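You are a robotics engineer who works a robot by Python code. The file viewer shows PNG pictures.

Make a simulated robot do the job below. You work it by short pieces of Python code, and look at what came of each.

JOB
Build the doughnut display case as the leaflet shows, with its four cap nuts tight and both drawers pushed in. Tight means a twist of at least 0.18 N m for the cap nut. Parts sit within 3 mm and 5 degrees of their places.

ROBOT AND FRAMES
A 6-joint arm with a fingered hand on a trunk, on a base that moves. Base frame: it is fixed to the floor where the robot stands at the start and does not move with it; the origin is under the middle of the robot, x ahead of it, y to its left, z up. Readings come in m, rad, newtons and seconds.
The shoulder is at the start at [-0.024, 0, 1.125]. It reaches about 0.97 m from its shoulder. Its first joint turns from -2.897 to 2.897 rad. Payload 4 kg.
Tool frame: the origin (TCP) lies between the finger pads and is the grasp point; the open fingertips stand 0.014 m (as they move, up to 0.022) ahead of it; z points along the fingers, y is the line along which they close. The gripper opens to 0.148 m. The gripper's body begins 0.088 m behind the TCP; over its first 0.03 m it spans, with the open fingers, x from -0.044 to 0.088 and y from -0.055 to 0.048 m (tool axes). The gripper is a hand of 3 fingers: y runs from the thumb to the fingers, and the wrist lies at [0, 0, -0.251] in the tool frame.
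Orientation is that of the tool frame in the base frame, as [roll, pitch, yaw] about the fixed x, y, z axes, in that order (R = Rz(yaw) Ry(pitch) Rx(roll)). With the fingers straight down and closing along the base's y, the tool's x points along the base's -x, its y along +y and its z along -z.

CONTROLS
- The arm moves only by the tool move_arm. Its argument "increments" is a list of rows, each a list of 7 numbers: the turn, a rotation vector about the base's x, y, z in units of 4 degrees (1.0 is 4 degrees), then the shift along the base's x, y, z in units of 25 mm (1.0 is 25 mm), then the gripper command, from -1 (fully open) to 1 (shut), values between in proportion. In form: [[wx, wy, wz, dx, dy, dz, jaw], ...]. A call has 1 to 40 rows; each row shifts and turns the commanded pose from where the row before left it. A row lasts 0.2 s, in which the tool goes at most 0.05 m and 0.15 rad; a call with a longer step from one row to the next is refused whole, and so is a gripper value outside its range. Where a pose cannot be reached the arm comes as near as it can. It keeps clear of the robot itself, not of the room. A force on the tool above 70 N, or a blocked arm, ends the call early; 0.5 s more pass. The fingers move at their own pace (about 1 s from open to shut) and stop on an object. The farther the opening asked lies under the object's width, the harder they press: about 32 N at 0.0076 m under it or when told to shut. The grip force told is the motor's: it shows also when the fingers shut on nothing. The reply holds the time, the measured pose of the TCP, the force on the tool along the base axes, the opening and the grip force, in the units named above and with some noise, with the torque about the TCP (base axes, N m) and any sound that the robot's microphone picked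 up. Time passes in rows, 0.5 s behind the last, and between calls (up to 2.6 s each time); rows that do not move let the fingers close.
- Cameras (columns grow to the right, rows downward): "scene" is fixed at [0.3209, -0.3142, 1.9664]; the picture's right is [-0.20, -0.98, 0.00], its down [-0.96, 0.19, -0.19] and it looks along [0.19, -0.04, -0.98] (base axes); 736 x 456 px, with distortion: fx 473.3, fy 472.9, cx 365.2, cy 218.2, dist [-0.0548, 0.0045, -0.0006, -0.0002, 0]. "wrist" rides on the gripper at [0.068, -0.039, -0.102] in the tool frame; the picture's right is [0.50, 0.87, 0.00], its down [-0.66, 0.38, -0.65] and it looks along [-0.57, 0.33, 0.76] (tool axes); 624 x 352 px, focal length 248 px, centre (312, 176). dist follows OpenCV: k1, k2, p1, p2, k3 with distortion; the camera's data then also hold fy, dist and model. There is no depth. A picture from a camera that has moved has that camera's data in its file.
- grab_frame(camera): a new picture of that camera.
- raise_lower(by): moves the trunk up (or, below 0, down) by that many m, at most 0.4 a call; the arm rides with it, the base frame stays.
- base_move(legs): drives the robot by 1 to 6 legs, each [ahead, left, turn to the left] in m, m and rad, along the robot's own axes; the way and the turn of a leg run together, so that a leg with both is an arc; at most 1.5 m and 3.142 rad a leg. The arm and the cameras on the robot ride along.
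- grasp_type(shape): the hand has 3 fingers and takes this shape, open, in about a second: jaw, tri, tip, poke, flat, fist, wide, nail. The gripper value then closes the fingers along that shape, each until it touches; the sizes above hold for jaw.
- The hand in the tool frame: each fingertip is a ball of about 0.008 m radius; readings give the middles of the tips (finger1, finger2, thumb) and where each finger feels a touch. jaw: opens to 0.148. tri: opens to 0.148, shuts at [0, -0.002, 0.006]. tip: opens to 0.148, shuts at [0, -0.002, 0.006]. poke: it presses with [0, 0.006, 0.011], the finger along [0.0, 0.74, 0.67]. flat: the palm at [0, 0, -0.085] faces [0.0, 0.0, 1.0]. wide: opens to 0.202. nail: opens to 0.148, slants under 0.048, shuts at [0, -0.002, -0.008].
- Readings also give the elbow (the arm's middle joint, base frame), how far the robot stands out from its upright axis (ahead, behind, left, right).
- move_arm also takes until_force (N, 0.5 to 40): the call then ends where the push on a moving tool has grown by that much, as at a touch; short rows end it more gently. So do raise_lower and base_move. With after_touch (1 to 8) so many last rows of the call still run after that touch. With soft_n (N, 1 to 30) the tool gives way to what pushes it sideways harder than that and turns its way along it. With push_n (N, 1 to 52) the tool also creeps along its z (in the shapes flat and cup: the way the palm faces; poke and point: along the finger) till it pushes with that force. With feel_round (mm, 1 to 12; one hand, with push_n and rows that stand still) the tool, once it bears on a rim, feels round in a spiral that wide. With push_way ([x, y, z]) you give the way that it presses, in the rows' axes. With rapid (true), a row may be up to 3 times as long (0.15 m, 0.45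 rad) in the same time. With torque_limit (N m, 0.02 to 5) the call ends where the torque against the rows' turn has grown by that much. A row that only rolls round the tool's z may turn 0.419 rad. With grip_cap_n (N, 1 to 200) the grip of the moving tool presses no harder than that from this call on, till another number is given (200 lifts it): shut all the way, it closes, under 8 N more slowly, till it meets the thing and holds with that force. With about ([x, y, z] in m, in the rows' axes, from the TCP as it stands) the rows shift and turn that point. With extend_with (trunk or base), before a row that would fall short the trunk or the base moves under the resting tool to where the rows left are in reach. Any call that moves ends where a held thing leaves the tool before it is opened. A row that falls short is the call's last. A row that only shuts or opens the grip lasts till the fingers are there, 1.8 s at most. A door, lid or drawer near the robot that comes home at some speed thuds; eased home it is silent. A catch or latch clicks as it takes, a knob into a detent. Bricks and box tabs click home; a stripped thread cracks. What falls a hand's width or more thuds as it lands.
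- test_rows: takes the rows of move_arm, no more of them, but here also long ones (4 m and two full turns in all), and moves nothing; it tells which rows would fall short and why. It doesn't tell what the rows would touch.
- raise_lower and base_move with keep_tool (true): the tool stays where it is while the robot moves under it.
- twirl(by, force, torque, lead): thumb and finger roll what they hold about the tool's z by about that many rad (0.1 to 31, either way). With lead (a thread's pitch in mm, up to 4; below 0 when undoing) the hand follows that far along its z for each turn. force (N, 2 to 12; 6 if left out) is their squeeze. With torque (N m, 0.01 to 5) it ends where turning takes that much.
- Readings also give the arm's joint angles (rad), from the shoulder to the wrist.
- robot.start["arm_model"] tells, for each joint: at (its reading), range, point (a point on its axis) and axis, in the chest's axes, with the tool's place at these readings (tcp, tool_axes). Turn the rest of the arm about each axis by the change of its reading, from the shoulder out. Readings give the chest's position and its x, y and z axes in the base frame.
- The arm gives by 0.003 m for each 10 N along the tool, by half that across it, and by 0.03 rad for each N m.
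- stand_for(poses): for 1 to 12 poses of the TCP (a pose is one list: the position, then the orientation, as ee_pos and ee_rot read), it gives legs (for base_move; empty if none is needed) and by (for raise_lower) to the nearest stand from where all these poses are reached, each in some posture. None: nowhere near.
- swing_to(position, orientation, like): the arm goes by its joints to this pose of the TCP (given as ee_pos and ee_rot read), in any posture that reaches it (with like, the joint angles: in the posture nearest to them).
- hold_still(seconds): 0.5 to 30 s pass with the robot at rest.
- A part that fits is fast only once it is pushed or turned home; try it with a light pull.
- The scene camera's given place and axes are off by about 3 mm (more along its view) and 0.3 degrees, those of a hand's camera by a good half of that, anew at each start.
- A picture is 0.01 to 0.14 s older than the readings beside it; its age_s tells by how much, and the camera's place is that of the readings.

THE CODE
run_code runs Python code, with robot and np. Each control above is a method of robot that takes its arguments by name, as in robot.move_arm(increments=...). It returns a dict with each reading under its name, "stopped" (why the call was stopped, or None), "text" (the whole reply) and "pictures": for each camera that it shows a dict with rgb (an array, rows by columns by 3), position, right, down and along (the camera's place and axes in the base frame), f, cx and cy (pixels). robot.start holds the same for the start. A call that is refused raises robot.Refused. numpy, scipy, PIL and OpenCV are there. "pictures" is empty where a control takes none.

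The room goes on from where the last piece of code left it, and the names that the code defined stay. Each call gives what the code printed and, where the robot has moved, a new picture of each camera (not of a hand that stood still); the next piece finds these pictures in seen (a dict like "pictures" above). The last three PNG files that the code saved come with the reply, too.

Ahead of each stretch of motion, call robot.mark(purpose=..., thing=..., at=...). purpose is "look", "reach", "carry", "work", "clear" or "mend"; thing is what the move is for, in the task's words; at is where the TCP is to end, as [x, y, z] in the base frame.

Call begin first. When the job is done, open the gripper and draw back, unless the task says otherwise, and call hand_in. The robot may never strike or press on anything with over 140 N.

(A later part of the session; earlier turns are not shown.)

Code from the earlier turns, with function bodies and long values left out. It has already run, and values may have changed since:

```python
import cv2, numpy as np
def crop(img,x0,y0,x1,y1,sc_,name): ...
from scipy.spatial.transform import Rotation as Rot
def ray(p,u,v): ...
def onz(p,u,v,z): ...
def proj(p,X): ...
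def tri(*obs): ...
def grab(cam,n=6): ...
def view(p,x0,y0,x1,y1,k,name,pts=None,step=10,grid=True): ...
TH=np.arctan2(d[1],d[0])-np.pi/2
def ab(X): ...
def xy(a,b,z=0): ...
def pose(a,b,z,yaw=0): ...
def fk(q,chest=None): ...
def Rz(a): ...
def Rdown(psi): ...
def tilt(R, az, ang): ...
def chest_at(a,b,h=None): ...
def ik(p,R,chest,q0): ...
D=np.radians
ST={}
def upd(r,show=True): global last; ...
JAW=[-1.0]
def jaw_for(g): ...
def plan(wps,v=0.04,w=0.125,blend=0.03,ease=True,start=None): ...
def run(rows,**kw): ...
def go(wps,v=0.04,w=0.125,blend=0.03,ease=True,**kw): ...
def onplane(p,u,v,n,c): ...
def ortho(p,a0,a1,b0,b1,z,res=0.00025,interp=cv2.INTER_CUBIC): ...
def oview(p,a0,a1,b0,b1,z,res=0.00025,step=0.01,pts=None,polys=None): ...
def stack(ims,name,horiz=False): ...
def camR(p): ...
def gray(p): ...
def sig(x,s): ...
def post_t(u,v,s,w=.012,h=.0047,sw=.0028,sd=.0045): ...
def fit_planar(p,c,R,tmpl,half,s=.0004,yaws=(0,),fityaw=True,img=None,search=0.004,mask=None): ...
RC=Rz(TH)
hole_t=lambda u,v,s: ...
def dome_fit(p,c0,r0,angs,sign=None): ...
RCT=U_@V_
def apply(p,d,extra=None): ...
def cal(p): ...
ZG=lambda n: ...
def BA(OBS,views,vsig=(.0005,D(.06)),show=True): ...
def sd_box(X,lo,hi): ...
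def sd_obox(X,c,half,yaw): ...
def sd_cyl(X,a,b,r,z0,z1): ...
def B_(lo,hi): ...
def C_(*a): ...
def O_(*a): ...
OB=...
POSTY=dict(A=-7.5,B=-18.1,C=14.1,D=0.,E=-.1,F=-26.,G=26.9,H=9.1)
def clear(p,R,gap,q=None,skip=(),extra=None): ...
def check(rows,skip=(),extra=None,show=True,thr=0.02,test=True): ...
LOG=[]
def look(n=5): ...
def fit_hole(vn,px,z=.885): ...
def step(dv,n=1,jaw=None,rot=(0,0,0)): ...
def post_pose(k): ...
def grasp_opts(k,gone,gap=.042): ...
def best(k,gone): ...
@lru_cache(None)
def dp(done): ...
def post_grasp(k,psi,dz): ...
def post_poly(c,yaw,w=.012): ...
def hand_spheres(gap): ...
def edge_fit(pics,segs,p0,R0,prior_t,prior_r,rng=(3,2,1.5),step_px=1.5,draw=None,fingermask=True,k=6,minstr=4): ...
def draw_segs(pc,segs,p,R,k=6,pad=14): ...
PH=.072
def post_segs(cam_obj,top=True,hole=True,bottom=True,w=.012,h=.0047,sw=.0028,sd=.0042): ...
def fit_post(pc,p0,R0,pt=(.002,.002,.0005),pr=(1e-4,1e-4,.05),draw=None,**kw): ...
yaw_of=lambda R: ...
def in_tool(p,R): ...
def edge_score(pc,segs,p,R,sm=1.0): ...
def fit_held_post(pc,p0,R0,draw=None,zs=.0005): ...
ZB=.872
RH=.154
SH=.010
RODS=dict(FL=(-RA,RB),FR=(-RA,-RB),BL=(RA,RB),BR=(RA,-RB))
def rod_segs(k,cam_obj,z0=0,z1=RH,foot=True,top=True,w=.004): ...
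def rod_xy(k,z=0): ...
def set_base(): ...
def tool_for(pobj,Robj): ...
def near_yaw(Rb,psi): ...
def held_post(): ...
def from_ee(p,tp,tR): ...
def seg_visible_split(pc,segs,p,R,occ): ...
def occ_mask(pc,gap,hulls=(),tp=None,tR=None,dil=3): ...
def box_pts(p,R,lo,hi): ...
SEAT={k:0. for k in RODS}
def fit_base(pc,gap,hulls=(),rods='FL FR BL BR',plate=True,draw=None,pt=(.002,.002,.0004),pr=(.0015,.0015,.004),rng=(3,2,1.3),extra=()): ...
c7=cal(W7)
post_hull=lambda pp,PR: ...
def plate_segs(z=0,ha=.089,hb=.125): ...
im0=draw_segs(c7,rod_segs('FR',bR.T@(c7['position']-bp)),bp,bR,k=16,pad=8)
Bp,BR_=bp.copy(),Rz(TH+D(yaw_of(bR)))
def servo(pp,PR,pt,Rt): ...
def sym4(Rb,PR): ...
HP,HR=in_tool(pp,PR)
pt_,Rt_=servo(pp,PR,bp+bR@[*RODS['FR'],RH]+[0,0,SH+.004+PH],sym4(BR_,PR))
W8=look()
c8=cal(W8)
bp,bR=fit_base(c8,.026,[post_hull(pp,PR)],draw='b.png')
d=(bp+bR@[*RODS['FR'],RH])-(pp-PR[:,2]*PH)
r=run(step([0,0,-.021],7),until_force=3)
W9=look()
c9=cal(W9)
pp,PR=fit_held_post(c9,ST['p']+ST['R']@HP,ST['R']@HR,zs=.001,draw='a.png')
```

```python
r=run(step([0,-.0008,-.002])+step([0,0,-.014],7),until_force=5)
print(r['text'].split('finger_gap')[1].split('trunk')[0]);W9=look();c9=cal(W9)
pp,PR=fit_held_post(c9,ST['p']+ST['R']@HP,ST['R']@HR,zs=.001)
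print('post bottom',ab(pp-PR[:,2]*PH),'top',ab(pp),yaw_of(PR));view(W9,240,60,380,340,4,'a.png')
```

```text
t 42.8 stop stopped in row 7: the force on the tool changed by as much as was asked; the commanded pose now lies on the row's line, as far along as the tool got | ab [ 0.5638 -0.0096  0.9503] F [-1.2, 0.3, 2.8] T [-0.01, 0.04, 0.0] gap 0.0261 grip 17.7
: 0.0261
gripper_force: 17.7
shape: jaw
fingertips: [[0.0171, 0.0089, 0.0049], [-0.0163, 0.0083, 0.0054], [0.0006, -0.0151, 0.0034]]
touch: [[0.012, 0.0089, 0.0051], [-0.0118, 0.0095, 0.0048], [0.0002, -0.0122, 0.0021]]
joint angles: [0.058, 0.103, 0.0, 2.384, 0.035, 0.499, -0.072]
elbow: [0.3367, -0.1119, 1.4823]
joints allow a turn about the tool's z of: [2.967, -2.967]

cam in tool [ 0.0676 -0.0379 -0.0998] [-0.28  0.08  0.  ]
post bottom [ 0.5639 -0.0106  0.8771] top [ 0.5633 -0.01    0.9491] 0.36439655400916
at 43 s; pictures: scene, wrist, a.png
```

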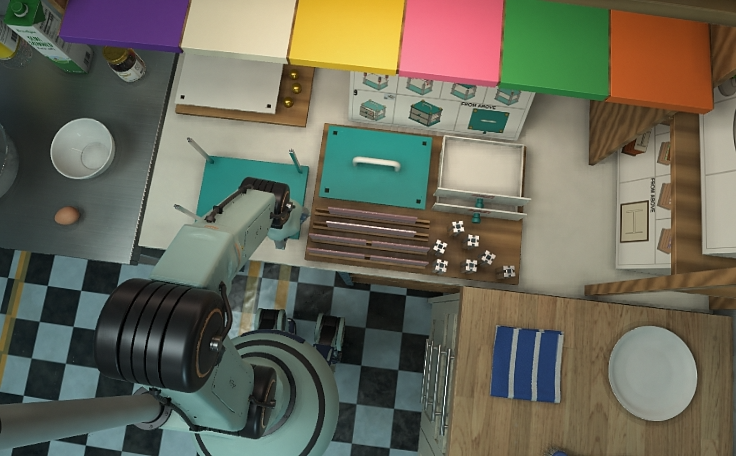

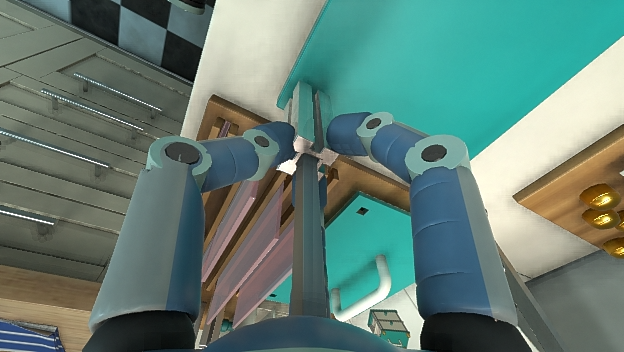

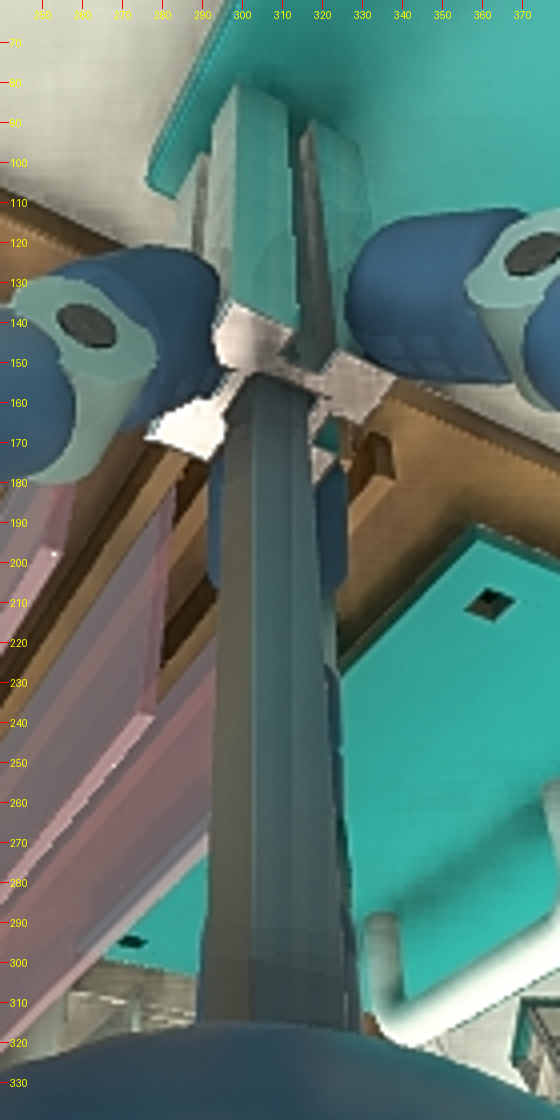

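```python
ZP=.9385
for k in POSTY:
    if 'post'+k in OB: P=post_pose(k);OB['post'+k]=O_((P[0],P[1],ZP-.036),(.012,.012,.036),D(POSTY[k]))
CL={}
for k in 'ABCDEFH':
    P=post_pose(k)
    for m in range(-3,1):
        psi=D(POSTY[k]+90*m)
        if not D(-300)<psi<D(15): continue
        R=Rdown(psi);p=xy(P[0],P[1],ZP)+R@np.array([0,.003,0])
        CL[k,round(np.degrees(psi))]={o:v[0] for o,v in clear(p,R,.040,None,skip=['post'+k]).items() if v[0]<.02}
dp.cache_clear();print(dp(frozenset('G')))
for key in [('C',-76),('C',14),('D',0),('H',-171),('E',0),('E',-180)]: print(key,{k:round(v*1000) for k,v in CL[key].items()})
```

```text
(0.006, 0.07057994690397541, (('C', -76, 7), ('D', 0, 6), ('F', -206, 11), ('H', -81, 12), ('E', -90, 12), ('B', -18, 11), ('A', -98, 12)))
('C', -76) {'drawers': 15, 'dfronts': 7, 'knobs': 19, 'postD': 8, 'dfront2': 12, 'knob2': 9}
('C', 14) {'drawers': 18, 'dfronts': 10, 'postB': 3, 'postD': 13, 'dfront2': 14}
('D', 0) {'postC': -4, 'postE': 7, 'postF': 9}
('H', -171) {'postF': 9}
('E', 0) {'postD': 7, 'postF': 1}
('E', -180) {'postA': 10, 'postD': 7, 'postF': -3}
at 43 s; pictures: none, as the robot has not moved
```

```python
def touches(r):
    t=r['text'].split('\n');return [l for l in t if l.startswith(('touch','fingertips','a touch','sound','heard')) or 'sound' in l or 'click' in l or 'thud' in l]
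def add_post(rod):
    SEAT[rod]+=PH;P=ab(rod_xy(rod));OB['set'+rod]=O_((P[0],P[1],ZB+SEAT[rod]/2),(.012,.012,SEAT[rod]/2),D(yaw_of(BR_)))
def chain(*parts):
    rows=[];poses=[];p,R=ST['p'],ST['R'];j0=JAW[0]
    for kind,a,kw in parts:
        if kind=='step':
            rr=step(**a)
            for row in rr: p=p+np.array(row[3:6])*.025;R=Rot.from_rotvec(np.array(row[:3])*D(4)).as_matrix()@R;poses.append((p,R))
        else: rr=plan(a,start=(p,R),**kw);poses+=plan.poses;p,R=poses[-1]
        rows+=rr;JAW[0]=rows[-1][6]
    JAW[0]=j0;plan.poses=poses;return rows
def fetch_post(k,psi,rod_left=None,pre=None,name='post'):
    P=post_pose(k);R=Rdown(D(POSTY[k]+90*round((psi-POSTY[k])/90)));pg=xy(P[0],P[1],ZP)+R@np.array([0,.003,0])
    p0=ST['p'];up=np.r_[p0[:2],1.075]
    wps=[(up,None)]
    a0=ab(p0)
    if a0[1]>.1: wps.append((xy(.635,-.03,1.085),Rot.from_rotvec(Rot.from_matrix(R@ST['R'].T).as_rotvec()*.35).as_matrix()@ST['R']))
    wps+=[(pg+[0,0,.06],R,jaw_for(.040)),(pg,R)]
    if rod_left:
        robot.mark(purpose='clear',thing=name,at=list(up))
        r=run(step([0,0,.001],1,jaw=jaw_for(.044)));add_post(rod_left)
    rows=plan(wps if pre is None else pre+wps[-2:],blend=.035)
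    if not check(rows,skip=['post'+k]+(['set'+rod_left] if rod_left else [])): return None
    robot.mark(purpose='reach',thing='next post',at=list(pg))
    r=run(rows+step([0,0,0],2,jaw=jaw_for(.012)),grip_cap_n=18);print(touches(r));OB.pop('post'+k)
    return r
r=fetch_post('C',-76,'FR');S2=grab('scene',6);view(S2,165,110,315,250,6,'a.png')
```

```text
t 43.4 stop None | ab [ 0.5646 -0.0098  0.952 ] F [0.8, -1.0, 0.7] T [0.02, -0.02, 0.02] gap 0.0304 grip 0.1
rows 16 ik 0.0 q [ 0.82  0.57  0.    1.66  0.13  0.83 -1.14] step 0.14 | every row is in reach | near: {'drawers': (15, 'f2', 15), 'dfronts': (7, 'f2', 15), 'knobs': (19, 'f2', 15), 'rodFR': (10, 'palm', 0), 'postD': (8, 'th', 15), 'dfront2': (12, 'f2', 15), 'knob2': (9, 'f2', 15)}
t 48.5 stop None | ab [ 0.6089 -0.3826  0.9372] F [0.2, 0.1, -0.1] T [-0.02, 0.0, -0.03] gap 0.0238 grip 18.3
['fingertips: [[0.0167, 0.0086, 0.0047], [-0.0165, 0.0094, 0.0049], [-0.0002, -0.0163, 0.0056]]', 'touch: [[0.0114, 0.009, 0.0046], [-0.0124, 0.0083, 0.0049], [-0.0009, -0.0109, 0.0043]]']
at 49 s; pictures: scene, wrist, a.png
```

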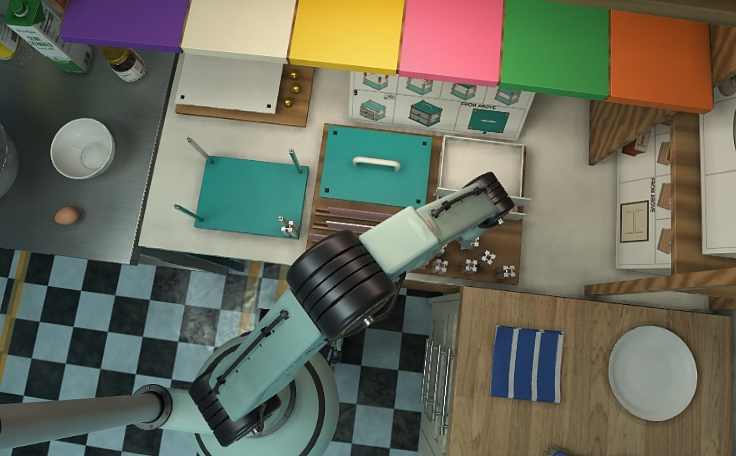

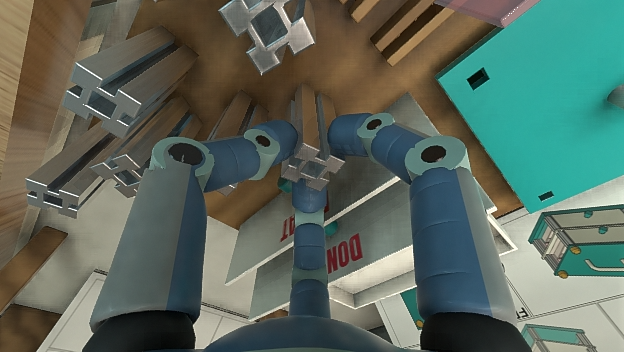

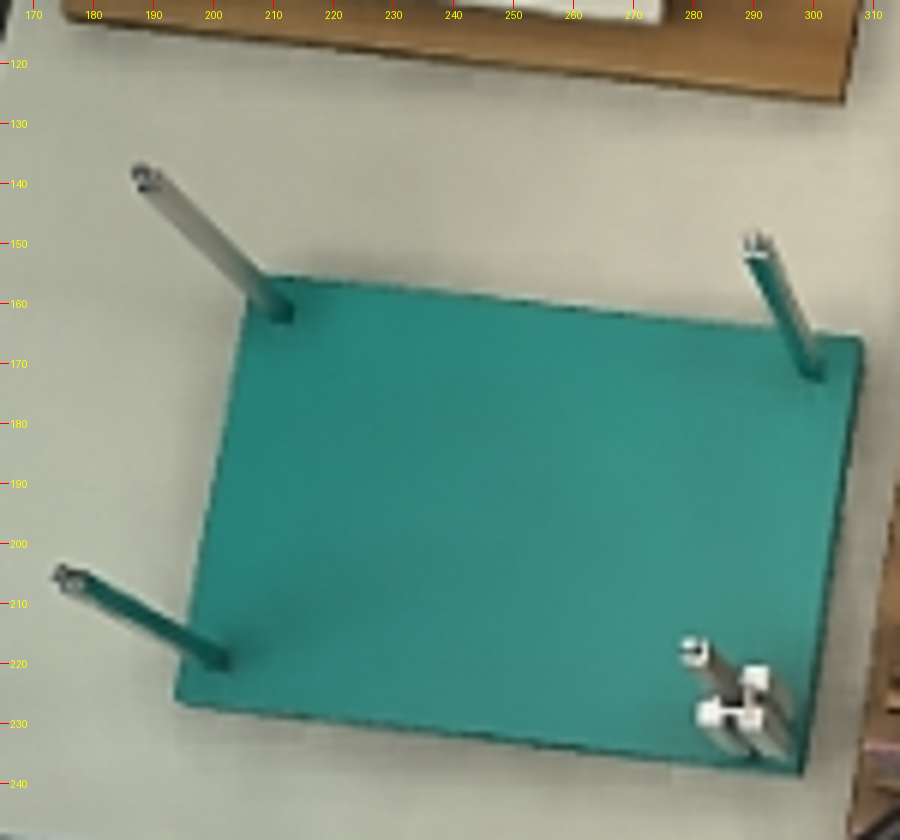

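```python
HP0=np.array([0,-.004,-.001])
def measure_held(draw=None,first=False):
    global HP,HR,pp,PR,cw
    W=look();cw=cal(W);tR=camR(cw)@RCT.T;tp=cw['position']-tR@np.array([.0688,-.039,-.1015])
    if first: pp,PR=fit_held_post(cw,tp+tR@HP0,tR@np.diag([1.,-1,-1]),zs=.0015,draw=draw)
    else: pp,PR=fit_held_post(cw,tp+tR@HP,tR@HR,zs=.0005,draw=draw)
    HP,HR=tR.T@(pp-tp),tR.T@PR
    print('in hand',HP*1e3,'tilt',np.degrees(HR[:2,2]).round(2),'yaw',round(np.degrees(np.arctan2(HR[1,0],HR[0,0])),1),edge_fit.info)
def carry_post(rod,psi,via=None):
    Rt=near_yaw(BR_,D(psi));ph,Rh=tool_for(rod_xy(rod,RH+SH+.006+PH),Rt);p0=ST['p']
    mid=lambda u:Rot.from_rotvec(Rot.from_matrix(Rh@ST['R'].T).as_rotvec()*u).as_matrix()@ST['R']
    wps=[(p0+[0,0,.105],None)]
    if rod[1]=='L': wps.append((xy(.633,-.07,1.122),mid(.55)))
    wps.append((ph,Rh))
    if rod=='BR': wps=wps[:-1]+[(xy(.68,-.06,1.118),mid(.85)),wps[-1]]
    rows=plan(wps,v=.037,blend=.035)
    if not check(rows,extra=held_post()): return None
    robot.mark(purpose='carry',thing='post',at=list(tool_for(rod_xy(rod,SEAT[rod]+PH),Rt)[0]))
    return run(rows)
def aim_post(rod,**kw):
    global bp,bR,dl
    measure_held(draw='a.png')
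    bp,bR=fit_base(cw,.026,[post_hull(pp,PR)],draw='b.png',**kw)
    tip=bp+bR@[*RODS[rod],RH];dl=tip-(pp-PR[:,2]*PH)
    print('base',ab(bp),round(yaw_of(bR),2),(bR[:,2]@RC)[:2],edge_fit.info,'offset to go (a,b,z) mm',dl@RC*1e3,'post axis',(PR[:,2]@RC)[:2],'yaw',round(yaw_of(sym4(PR,BR_)),2))
measure_held(first=True,draw='c.png')
r=carry_post('BR',-90)
if r: aim_post('BR')
```

```text
cam in tool [ 0.0687 -0.038  -0.1021] [-0.32  0.04  0.19]
in hand [-0.501  -1.3611 -2.8722] tilt [-0.61 -0.34] yaw -2.4 (231, 0.3216333456230645)
rows 15 ik 0.0 q [ 0.03  0.17  0.    1.69 -0.01  1.15  0.02] step 0.12 | every row is in reach | near: {'awning': (17, 'neck', 14), 'counter': (17, 'held', 0), 'drawers': (20, 'held', 0), 'dfronts': (18, 'f2', 0), 'rodBR': (5, 'held', 14), 'postD': (12, 'held', 0), 'dfront2': (19, 'f2', 0)}
t 52.1 stop None | ab [ 0.7063 -0.0057  1.1109] F [-0.1, 0.5, -0.9] T [0.0, -0.03, 0.02] gap 0.0233 grip 18.2
cam in tool [ 0.0655 -0.0389 -0.102 ] [-0.16 -0.   -0.02]
in hand [-0.1185  2.6506 -3.5595] tilt [-0.53  3.77] yaw 0.5 (398, 0.22375764804880127)
base [0.6333 0.0969 0.8719] 0.3 [-0.0007 -0.0008] (144, 0.11424211661748043) offset to go (a,b,z) mm [  1.2457  -1.7782 -17.1393] post axis [ 0.0701 -0.0014] yaw -2.49
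at 52 s; pictures: scene, wrist, c.png, a.png, b.png
```

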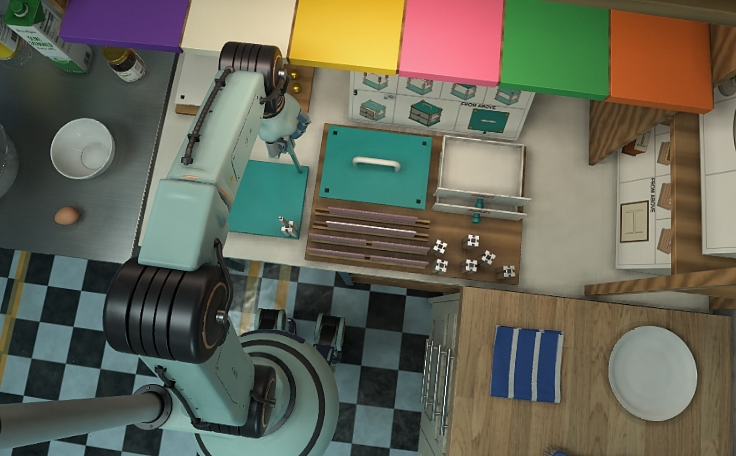

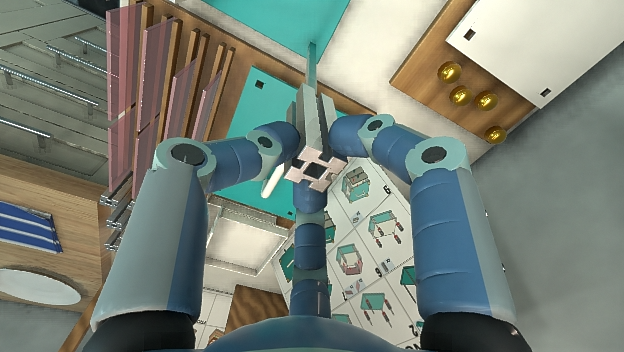

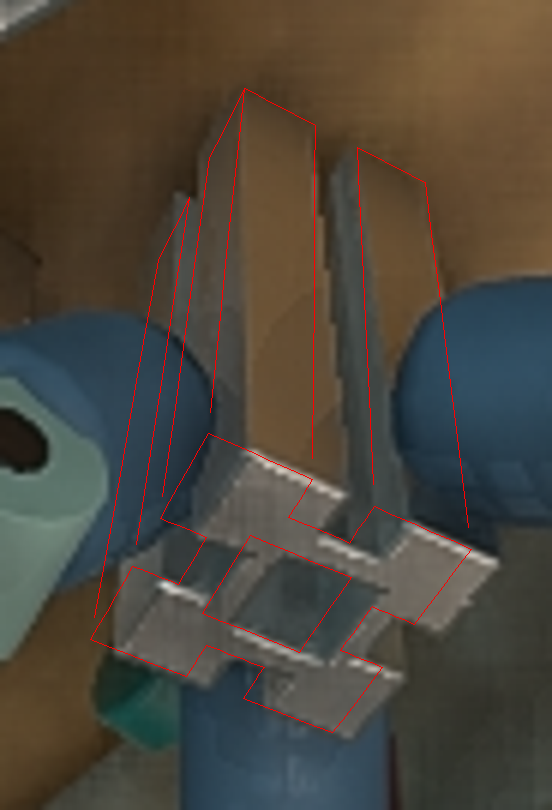

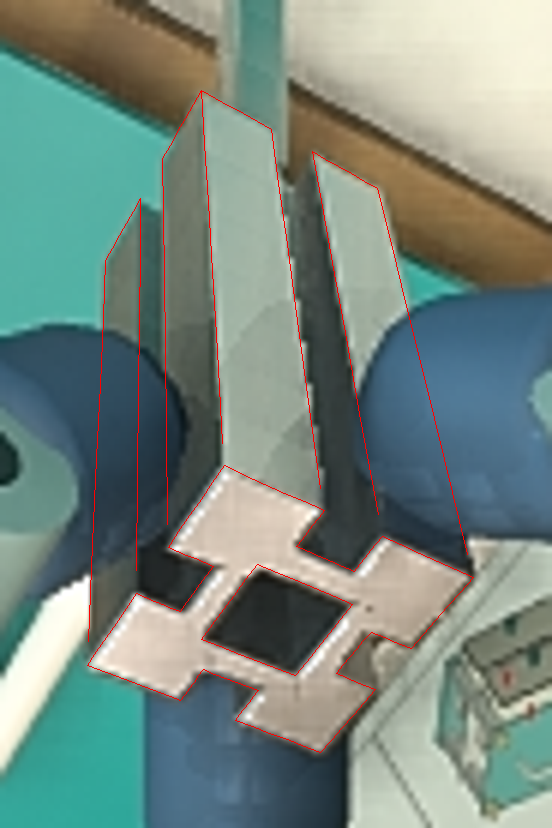

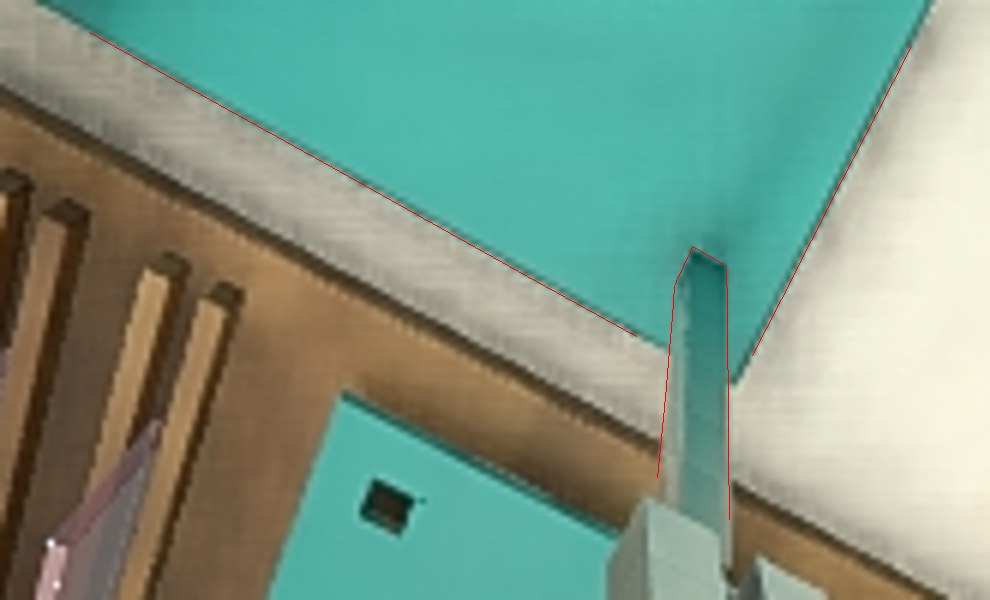

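```python
def fit_held_post(pc,p0,R0,draw=None,zs=.0005):
    co=R0.T@(pc['position']-p0);alls=post_segs(co);top=[s_ for s_ in alls if s_[0][2]==0 and s_[1][2]==0];low=[s_ for s_ in alls if s_[1][2]!=0]
    w=.008 if zs>.001 else .002;g=np.arange(-w,w+1e-4,.001)
    best=max(((edge_score(pc,top,p0+[dx,dy,0],Rz(y)@R0),dx,dy,y) for dx in g for dy in g for y in D(np.arange(-4,5,4))))
    p,R=edge_fit([pc],top,p0+[best[1],best[2],0],Rz(best[3])@R0,(.002,.002,zs),(.005,.005,.08),rng=(2,1.5))
    g=D(np.arange(-7.5,7.6,.75)) if zs>.001 else D(np.arange(-3,3.1,.75))
    best=max(((edge_score(pc,low,p,Rot.from_rotvec([x,y,0]).as_matrix()@R),x,y) for x in g for y in g))
    return edge_fit([pc],alls,p,Rot.from_rotvec([best[1],best[2],0]).as_matrix()@R,(.001,.001,zs),(.02,.02,.04),rng=(1.5,1.2),draw=draw)
def plumb_post(rod):
    pt_,Rt_=servo(pp,PR,bp+bR@[*RODS[rod],RH]+[0,0,SH+.004+PH],sym4(BR_,PR));return go([(pt_,Rt_)],v=.02)
plumb_post('BR');aim_post('BR')
```

```text
t 52.7 stop None | ab [ 0.7037 -0.0094  1.1076] F [0.0, -0.6, -1.2] T [0.02, -0.02, -0.01] gap 0.0233 grip 18.6
cam in tool [ 0.0676 -0.0402 -0.1025] [-0.16 -0.19 -0.03]
in hand [-0.1115  2.7327 -3.4322] tilt [-0.49  3.7 ] yaw -0.1 (388, 0.2366288738178811)
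base [0.6326 0.097  0.8719] 0.37 [ 0.0005 -0.0001] (140, 0.08703656875945574) offset to go (a,b,z) mm [  0.3571   0.9207 -14.1097] post axis [0.0019 0.008 ] yaw 0.99
at 53 s; pictures: scene, wrist, a.png, b.png
```

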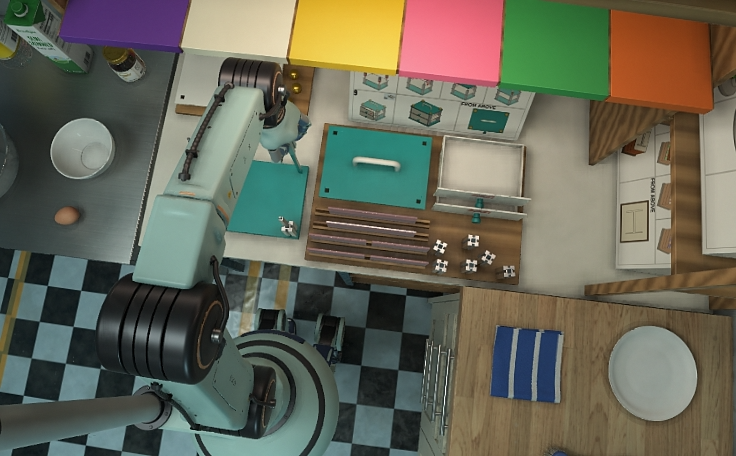

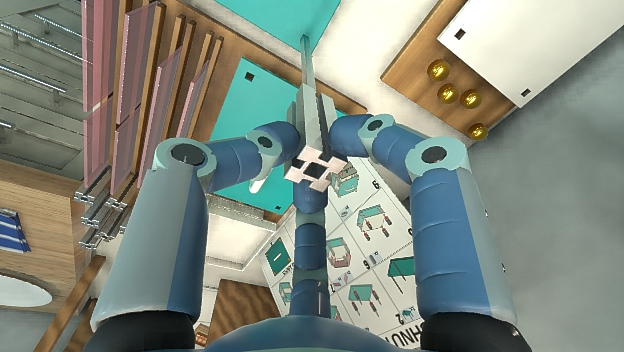

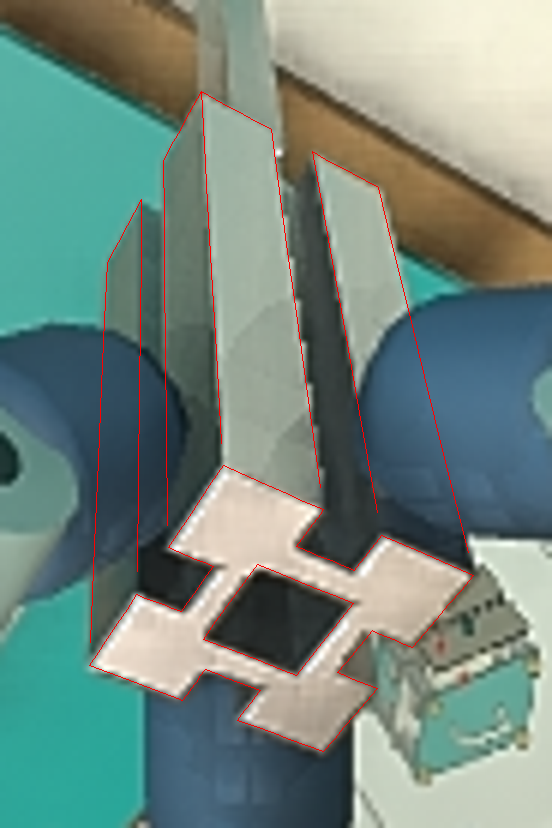

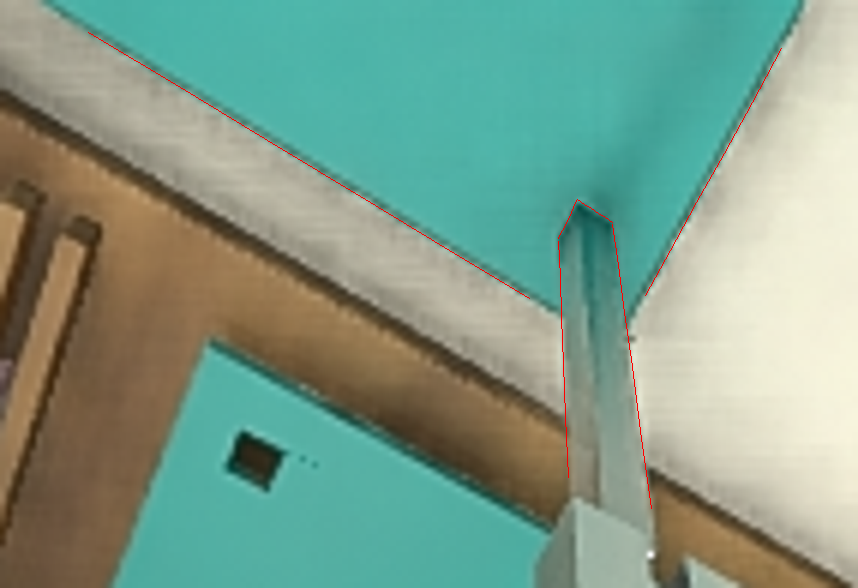

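```python
def lower_post(rod):
    Rt=sym4(BR_,PR);rv=Rot.from_matrix(Rt@PR.T).as_rotvec()*.7;dR=Rot.from_rotvec(rv).as_matrix();bot=pp-PR[:,2]*PH
    d=np.r_[dl[:2],-.001]+(dR-np.eye(3))@(ST['p']-bot)
    r=run(step(d,rot=rot_ok(rv))+step([0,0,dl[2]-.010],6),until_force=4)
    if r['stopped']: return r
    ztop=ZB+SEAT[rod]+PH;zt=ST['p'][2];now=pp[2]+(-.001+dl[2]-.010)
    if SEAT[rod]==0: return go([(np.r_[ST['p'][:2],.9525],None)],v=.016)
    r=go([(ST['p']+[0,0,ztop+.007-now],None)],v=.014)
    return run(step([0,0,-.011],5),until_force=4)
rot_ok=lambda v:v
r=lower_post('BR');print(touches(r));measure_held(draw='a.png');print(ab(pp),yaw_of(sym4(PR,BR_)))
```

```text
t 54.6 stop None | ab [ 0.7035 -0.0079  1.083 ] F [-1.3, 0.8, -0.3] T [0.0, 0.04, 0.02] gap 0.0227 grip 17.5
t 57.0 stop None | ab [ 0.7028 -0.0092  0.9518] F [0.7, -0.5, -1.3] T [0.01, 0.01, 0.0] gap 0.0226 grip 17.5
['fingertips: [[0.0166, 0.01, 0.0044], [-0.017, 0.01, 0.0048], [-0.0001, -0.016, 0.0051]]', 'touch: [[0.0126, 0.0104, 0.0056], [-0.0118, 0.0101, 0.0057], [0.0006, -0.0099, 0.0046]]']
cam in tool [ 0.0693 -0.039  -0.1022] [-0.27  0.01  0.08]
in hand [ 0.0348  2.6961 -3.4863] tilt [-0.25  3.17] yaw -0.1 (361, 0.21158199876561956)
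[ 0.706  -0.0088  0.9562] 0.5306160316593922
at 57 s; pictures: scene, wrist, a.png
```

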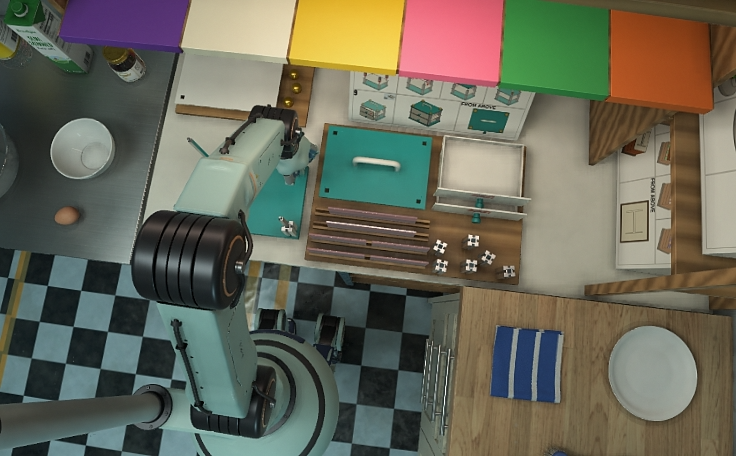

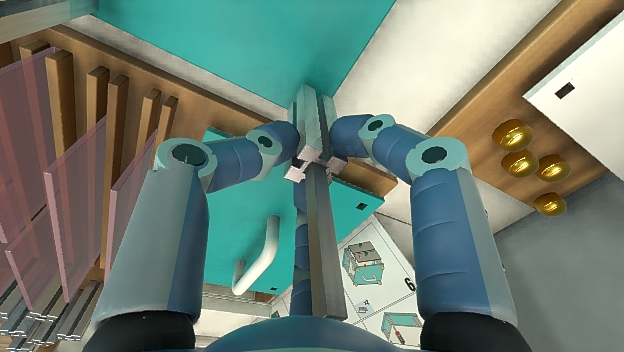

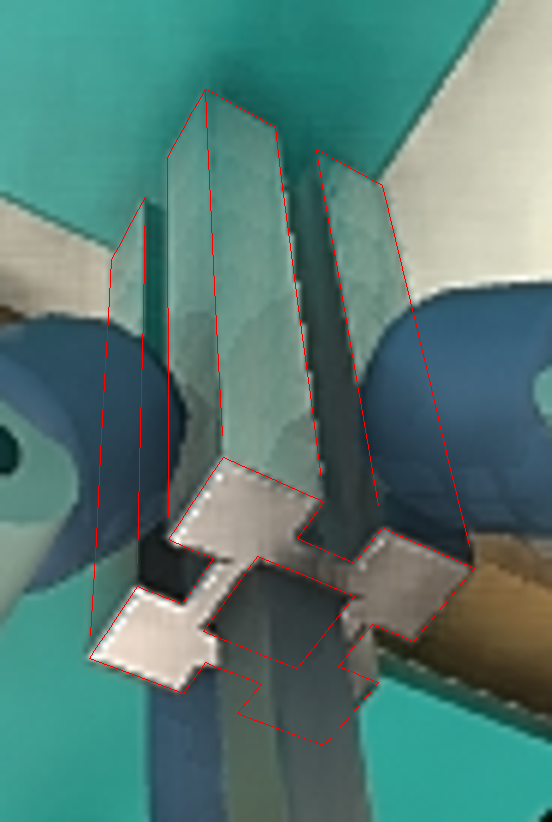

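```python
r=fetch_post('D',0,'BR')
if r and 0.02<r['finger_gap']<0.029:
    measure_held(first=True,draw='c.png')
    print(edge_fit.info)
```

```text
t 57.7 stop None | ab [ 0.7031 -0.0076  0.9525] F [-0.2, 0.3, 0.3] T [0.03, 0.0, 0.0] gap 0.0291 grip 0.1
rows 19 ik 0.0 q [ 0.9   0.59  0.    1.64  0.14  0.84 -2.55] step 0.21 | every row is in reach | near: {'rodBR': (10, 'palm', 0), 'postE': (7, 'f1', 18), 'postF': (9, 'th', 18)}
t 63.3 stop None | ab [ 0.5793 -0.4178  0.9393] F [0.0, 0.0, 0.3] T [0.0, 0.01, -0.02] gap 0.0258 grip 18.0
['fingertips: [[0.017, 0.0071, 0.0046], [-0.0171, 0.0065, 0.0052], [-0.0005, -0.0145, 0.0033]]', 'touch: [[0.0122, 0.0062, 0.0044], [-0.0121, 0.007, 0.0042], [-0.0004, -0.0126, 0.003]]']
cam in tool [ 0.067  -0.0385 -0.1018] [-0.05 -0.07  0.05]
in hand [ 0.1389 -3.4943 -1.1752] tilt [-0.28  0.92] yaw -0.6 (358, 0.22687075306718413)
(358, 0.22687075306718413)
at 63 s; pictures: scene, wrist, c.png
```

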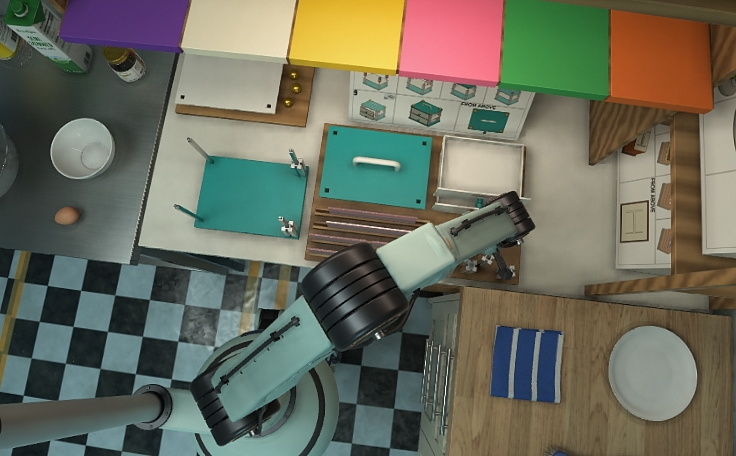

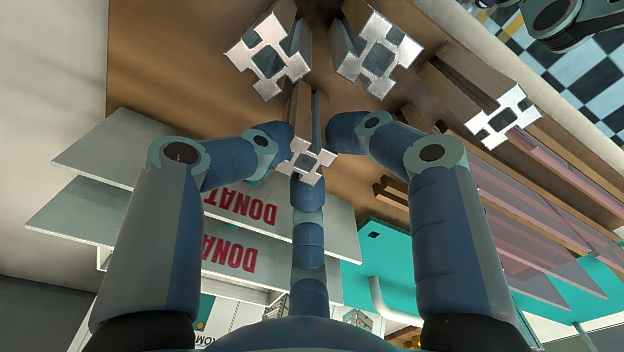

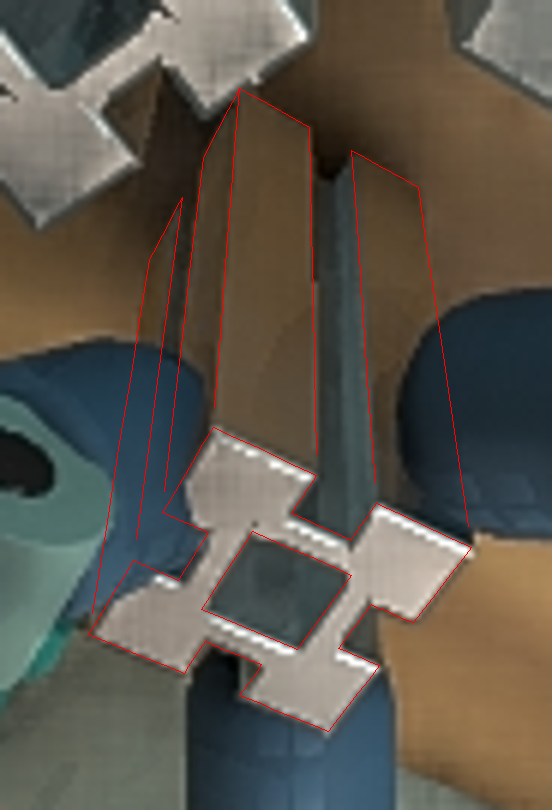

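```python
r=carry_post('BL',0)
if r: aim_post('BL');WBL=LOG[-1]
```

```text
rows 22 ik 0.0 q [-0.42  0.28  0.    1.55 -0.05  1.18 -1.12] step 0.1 | every row is in reach | near: {'counter': (18, 'held', 0), 'rodBL': (5, 'held', 21), 'postE': (18, 'f1', 0), 'postF': (15, 'th', 0)}
t 68.2 stop None | ab [0.7039 0.2126 1.1125] F [-0.2, -0.4, -0.6] T [0.02, -0.07, 0.01] gap 0.0255 grip 17.8
cam in tool [ 0.0686 -0.0384 -0.1016] [-0.18 -0.02 -0.06]
in hand [ 0.5112 -2.6038 -2.2759] tilt [0.02 1.52] yaw -0.7 (332, 0.23283901373576363)
base [0.6335 0.0987 0.8719] 0.38 [0.     0.0005] (142, 0.0587433373494258) offset to go (a,b,z) mm [  0.6984  -2.6237 -16.9154] post axis [-0.0053  0.0171] yaw 0.58
at 68 s; pictures: scene, wrist, a.png, b.png
```

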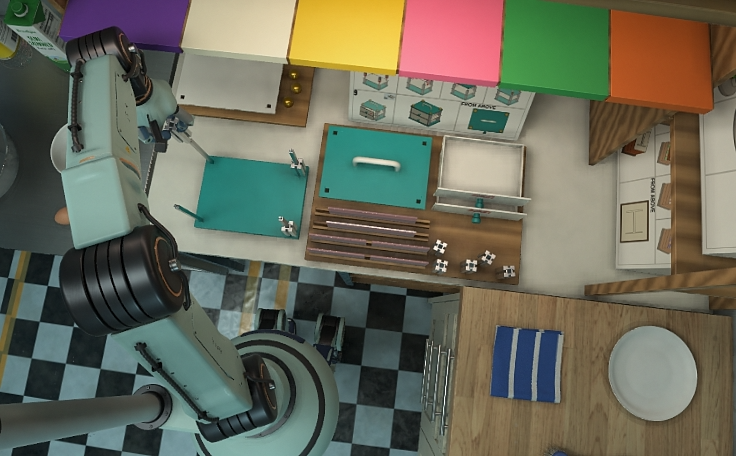

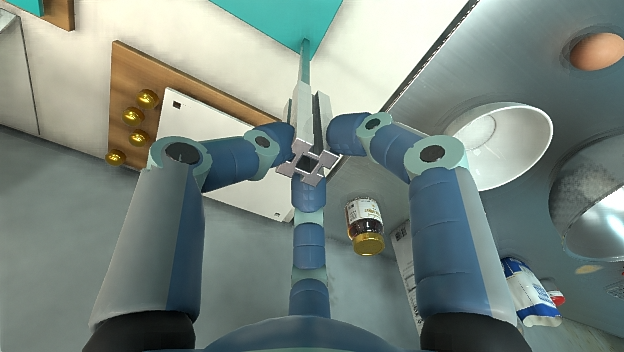

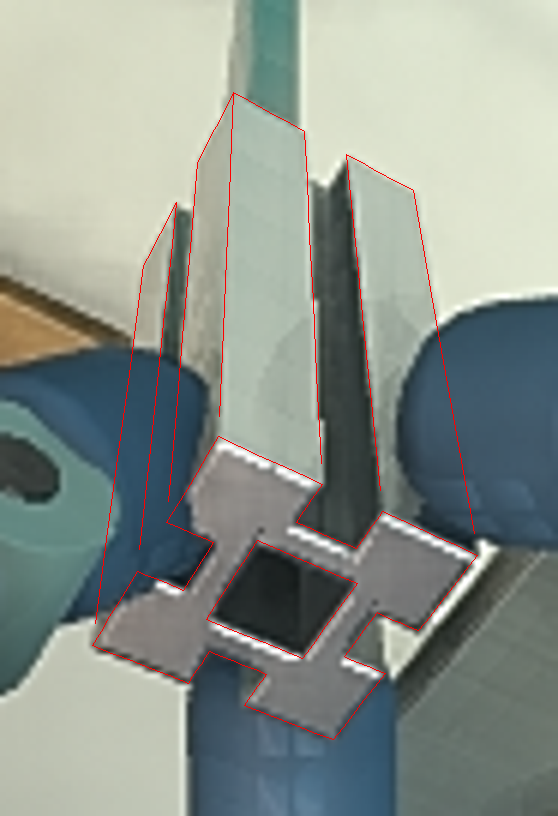

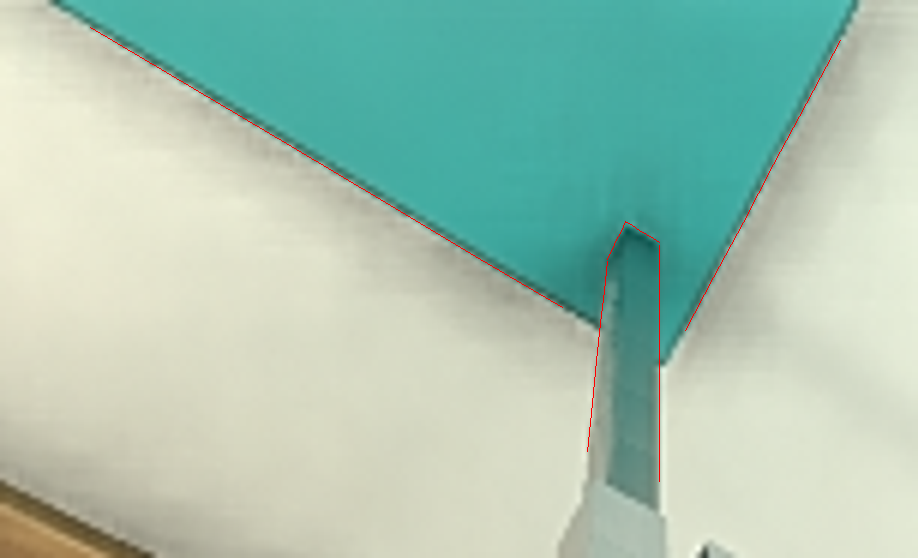

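```python
def finish_post(rod):
    for i in range(2):
        if np.hypot(*dl[:2])<.0013 and np.hypot(*PR[:2,2])<D(1.0): break
        plumb_post(rod);aim_post(rod)
    if np.hypot(*dl[:2])>.0015 or edge_fit.info[1]>.3: print('not aligned');return None
    r=lower_post(rod);print(touches(r));measure_held();print('post top',ab(pp),'yaw',yaw_of(sym4(PR,BR_)));return r
r=finish_post('BL');WBL2=LOG[-1]
```

```text
t 68.7 stop None | ab [0.7048 0.2074 1.1106] F [0.4, -0.7, -0.8] T [0.03, 0.04, 0.0] gap 0.0255 grip 18.1
cam in tool [ 0.068  -0.0389 -0.102 ] [-0.34 -0.02 -0.14]
in hand [ 0.6862 -2.7031 -2.572 ] tilt [0.11 1.48] yaw -0.7 (341, 0.23559786622425705)
base [0.6347 0.0993 0.8719] 0.35 [ 0.0012 -0.0011] (144, 0.077027097356072) offset to go (a,b,z) mm [  0.5774   1.7282 -15.7804] post axis [-0.0058 -0.0054] yaw 0.56
t 69.2 stop None | ab [0.707  0.2105 1.1087] F [-0.2, 0.1, -0.5] T [0.03, 0.0, 0.02] gap 0.0255 grip 18.7
cam in tool [ 0.0687 -0.0385 -0.1015] [-0.26  0.04  0.07]
in hand [ 0.877  -2.8813 -2.8951] tilt [0.19 1.36] yaw -0.5 (349, 0.22897782420689863)
base [0.6335 0.0994 0.8719] 0.33 [ 0.0012 -0.0008] (145, 0.07222347350682619) offset to go (a,b,z) mm [ -1.1518  -1.4197 -13.6887] post axis [ 0.0037 -0.0044] yaw 0.39
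not aligned
at 69 s; pictures: scene, wrist, a.png, b.png
```

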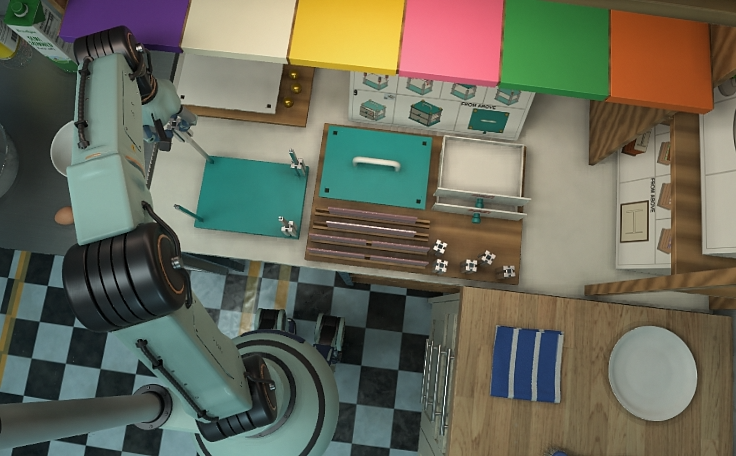

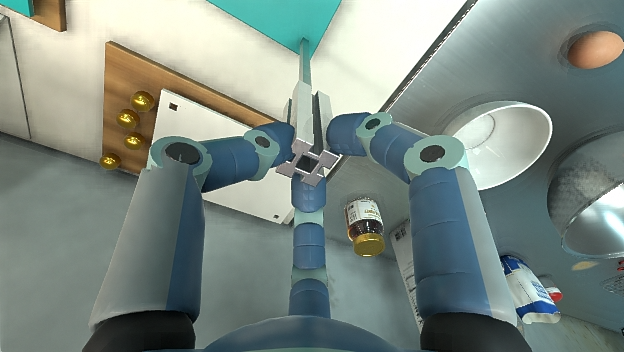

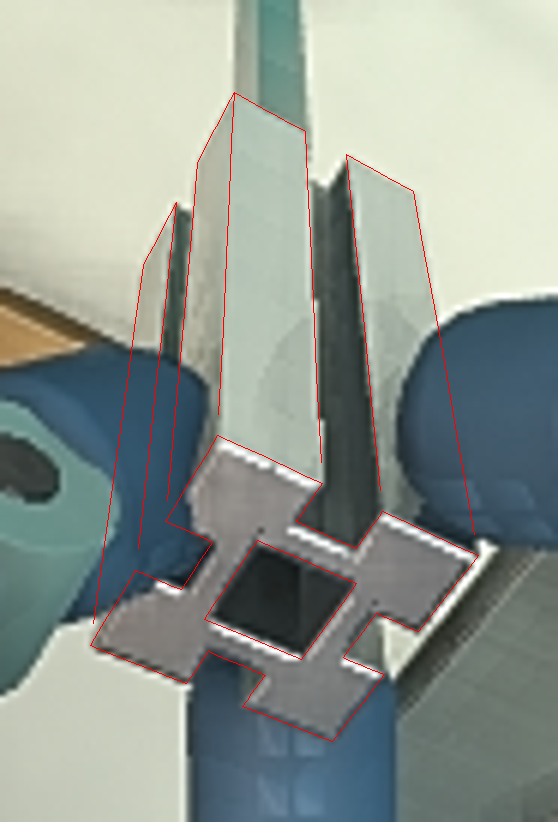

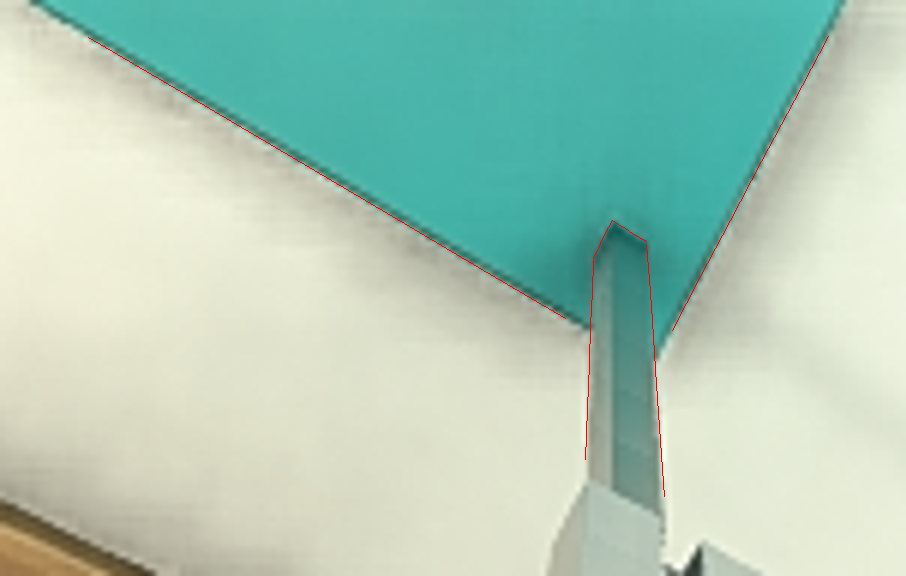

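```python
r=upd(robot.hold_still(seconds=.5));aim_post('BL')
```

```text
t 69.7 stop None | ab [0.7066 0.2104 1.1087] F [0.8, 0.0, -0.8] T [-0.02, -0.01, 0.01] gap 0.0254 grip 18.3
cam in tool [ 0.0687 -0.0387 -0.1015] [-0.27  0.05  0.07]
in hand [ 0.8566 -2.8831 -2.9043] tilt [0.17 1.37] yaw -0.5 (349, 0.22972415319607775)
base [0.6334 0.0993 0.8719] 0.34 [ 0.0011 -0.0009] (146, 0.08178706353481141) offset to go (a,b,z) mm [ -0.852   -1.3186 -13.6601] post axis [ 0.0039 -0.0043] yaw 0.35
at 70 s; pictures: scene, wrist, a.png, b.png
```

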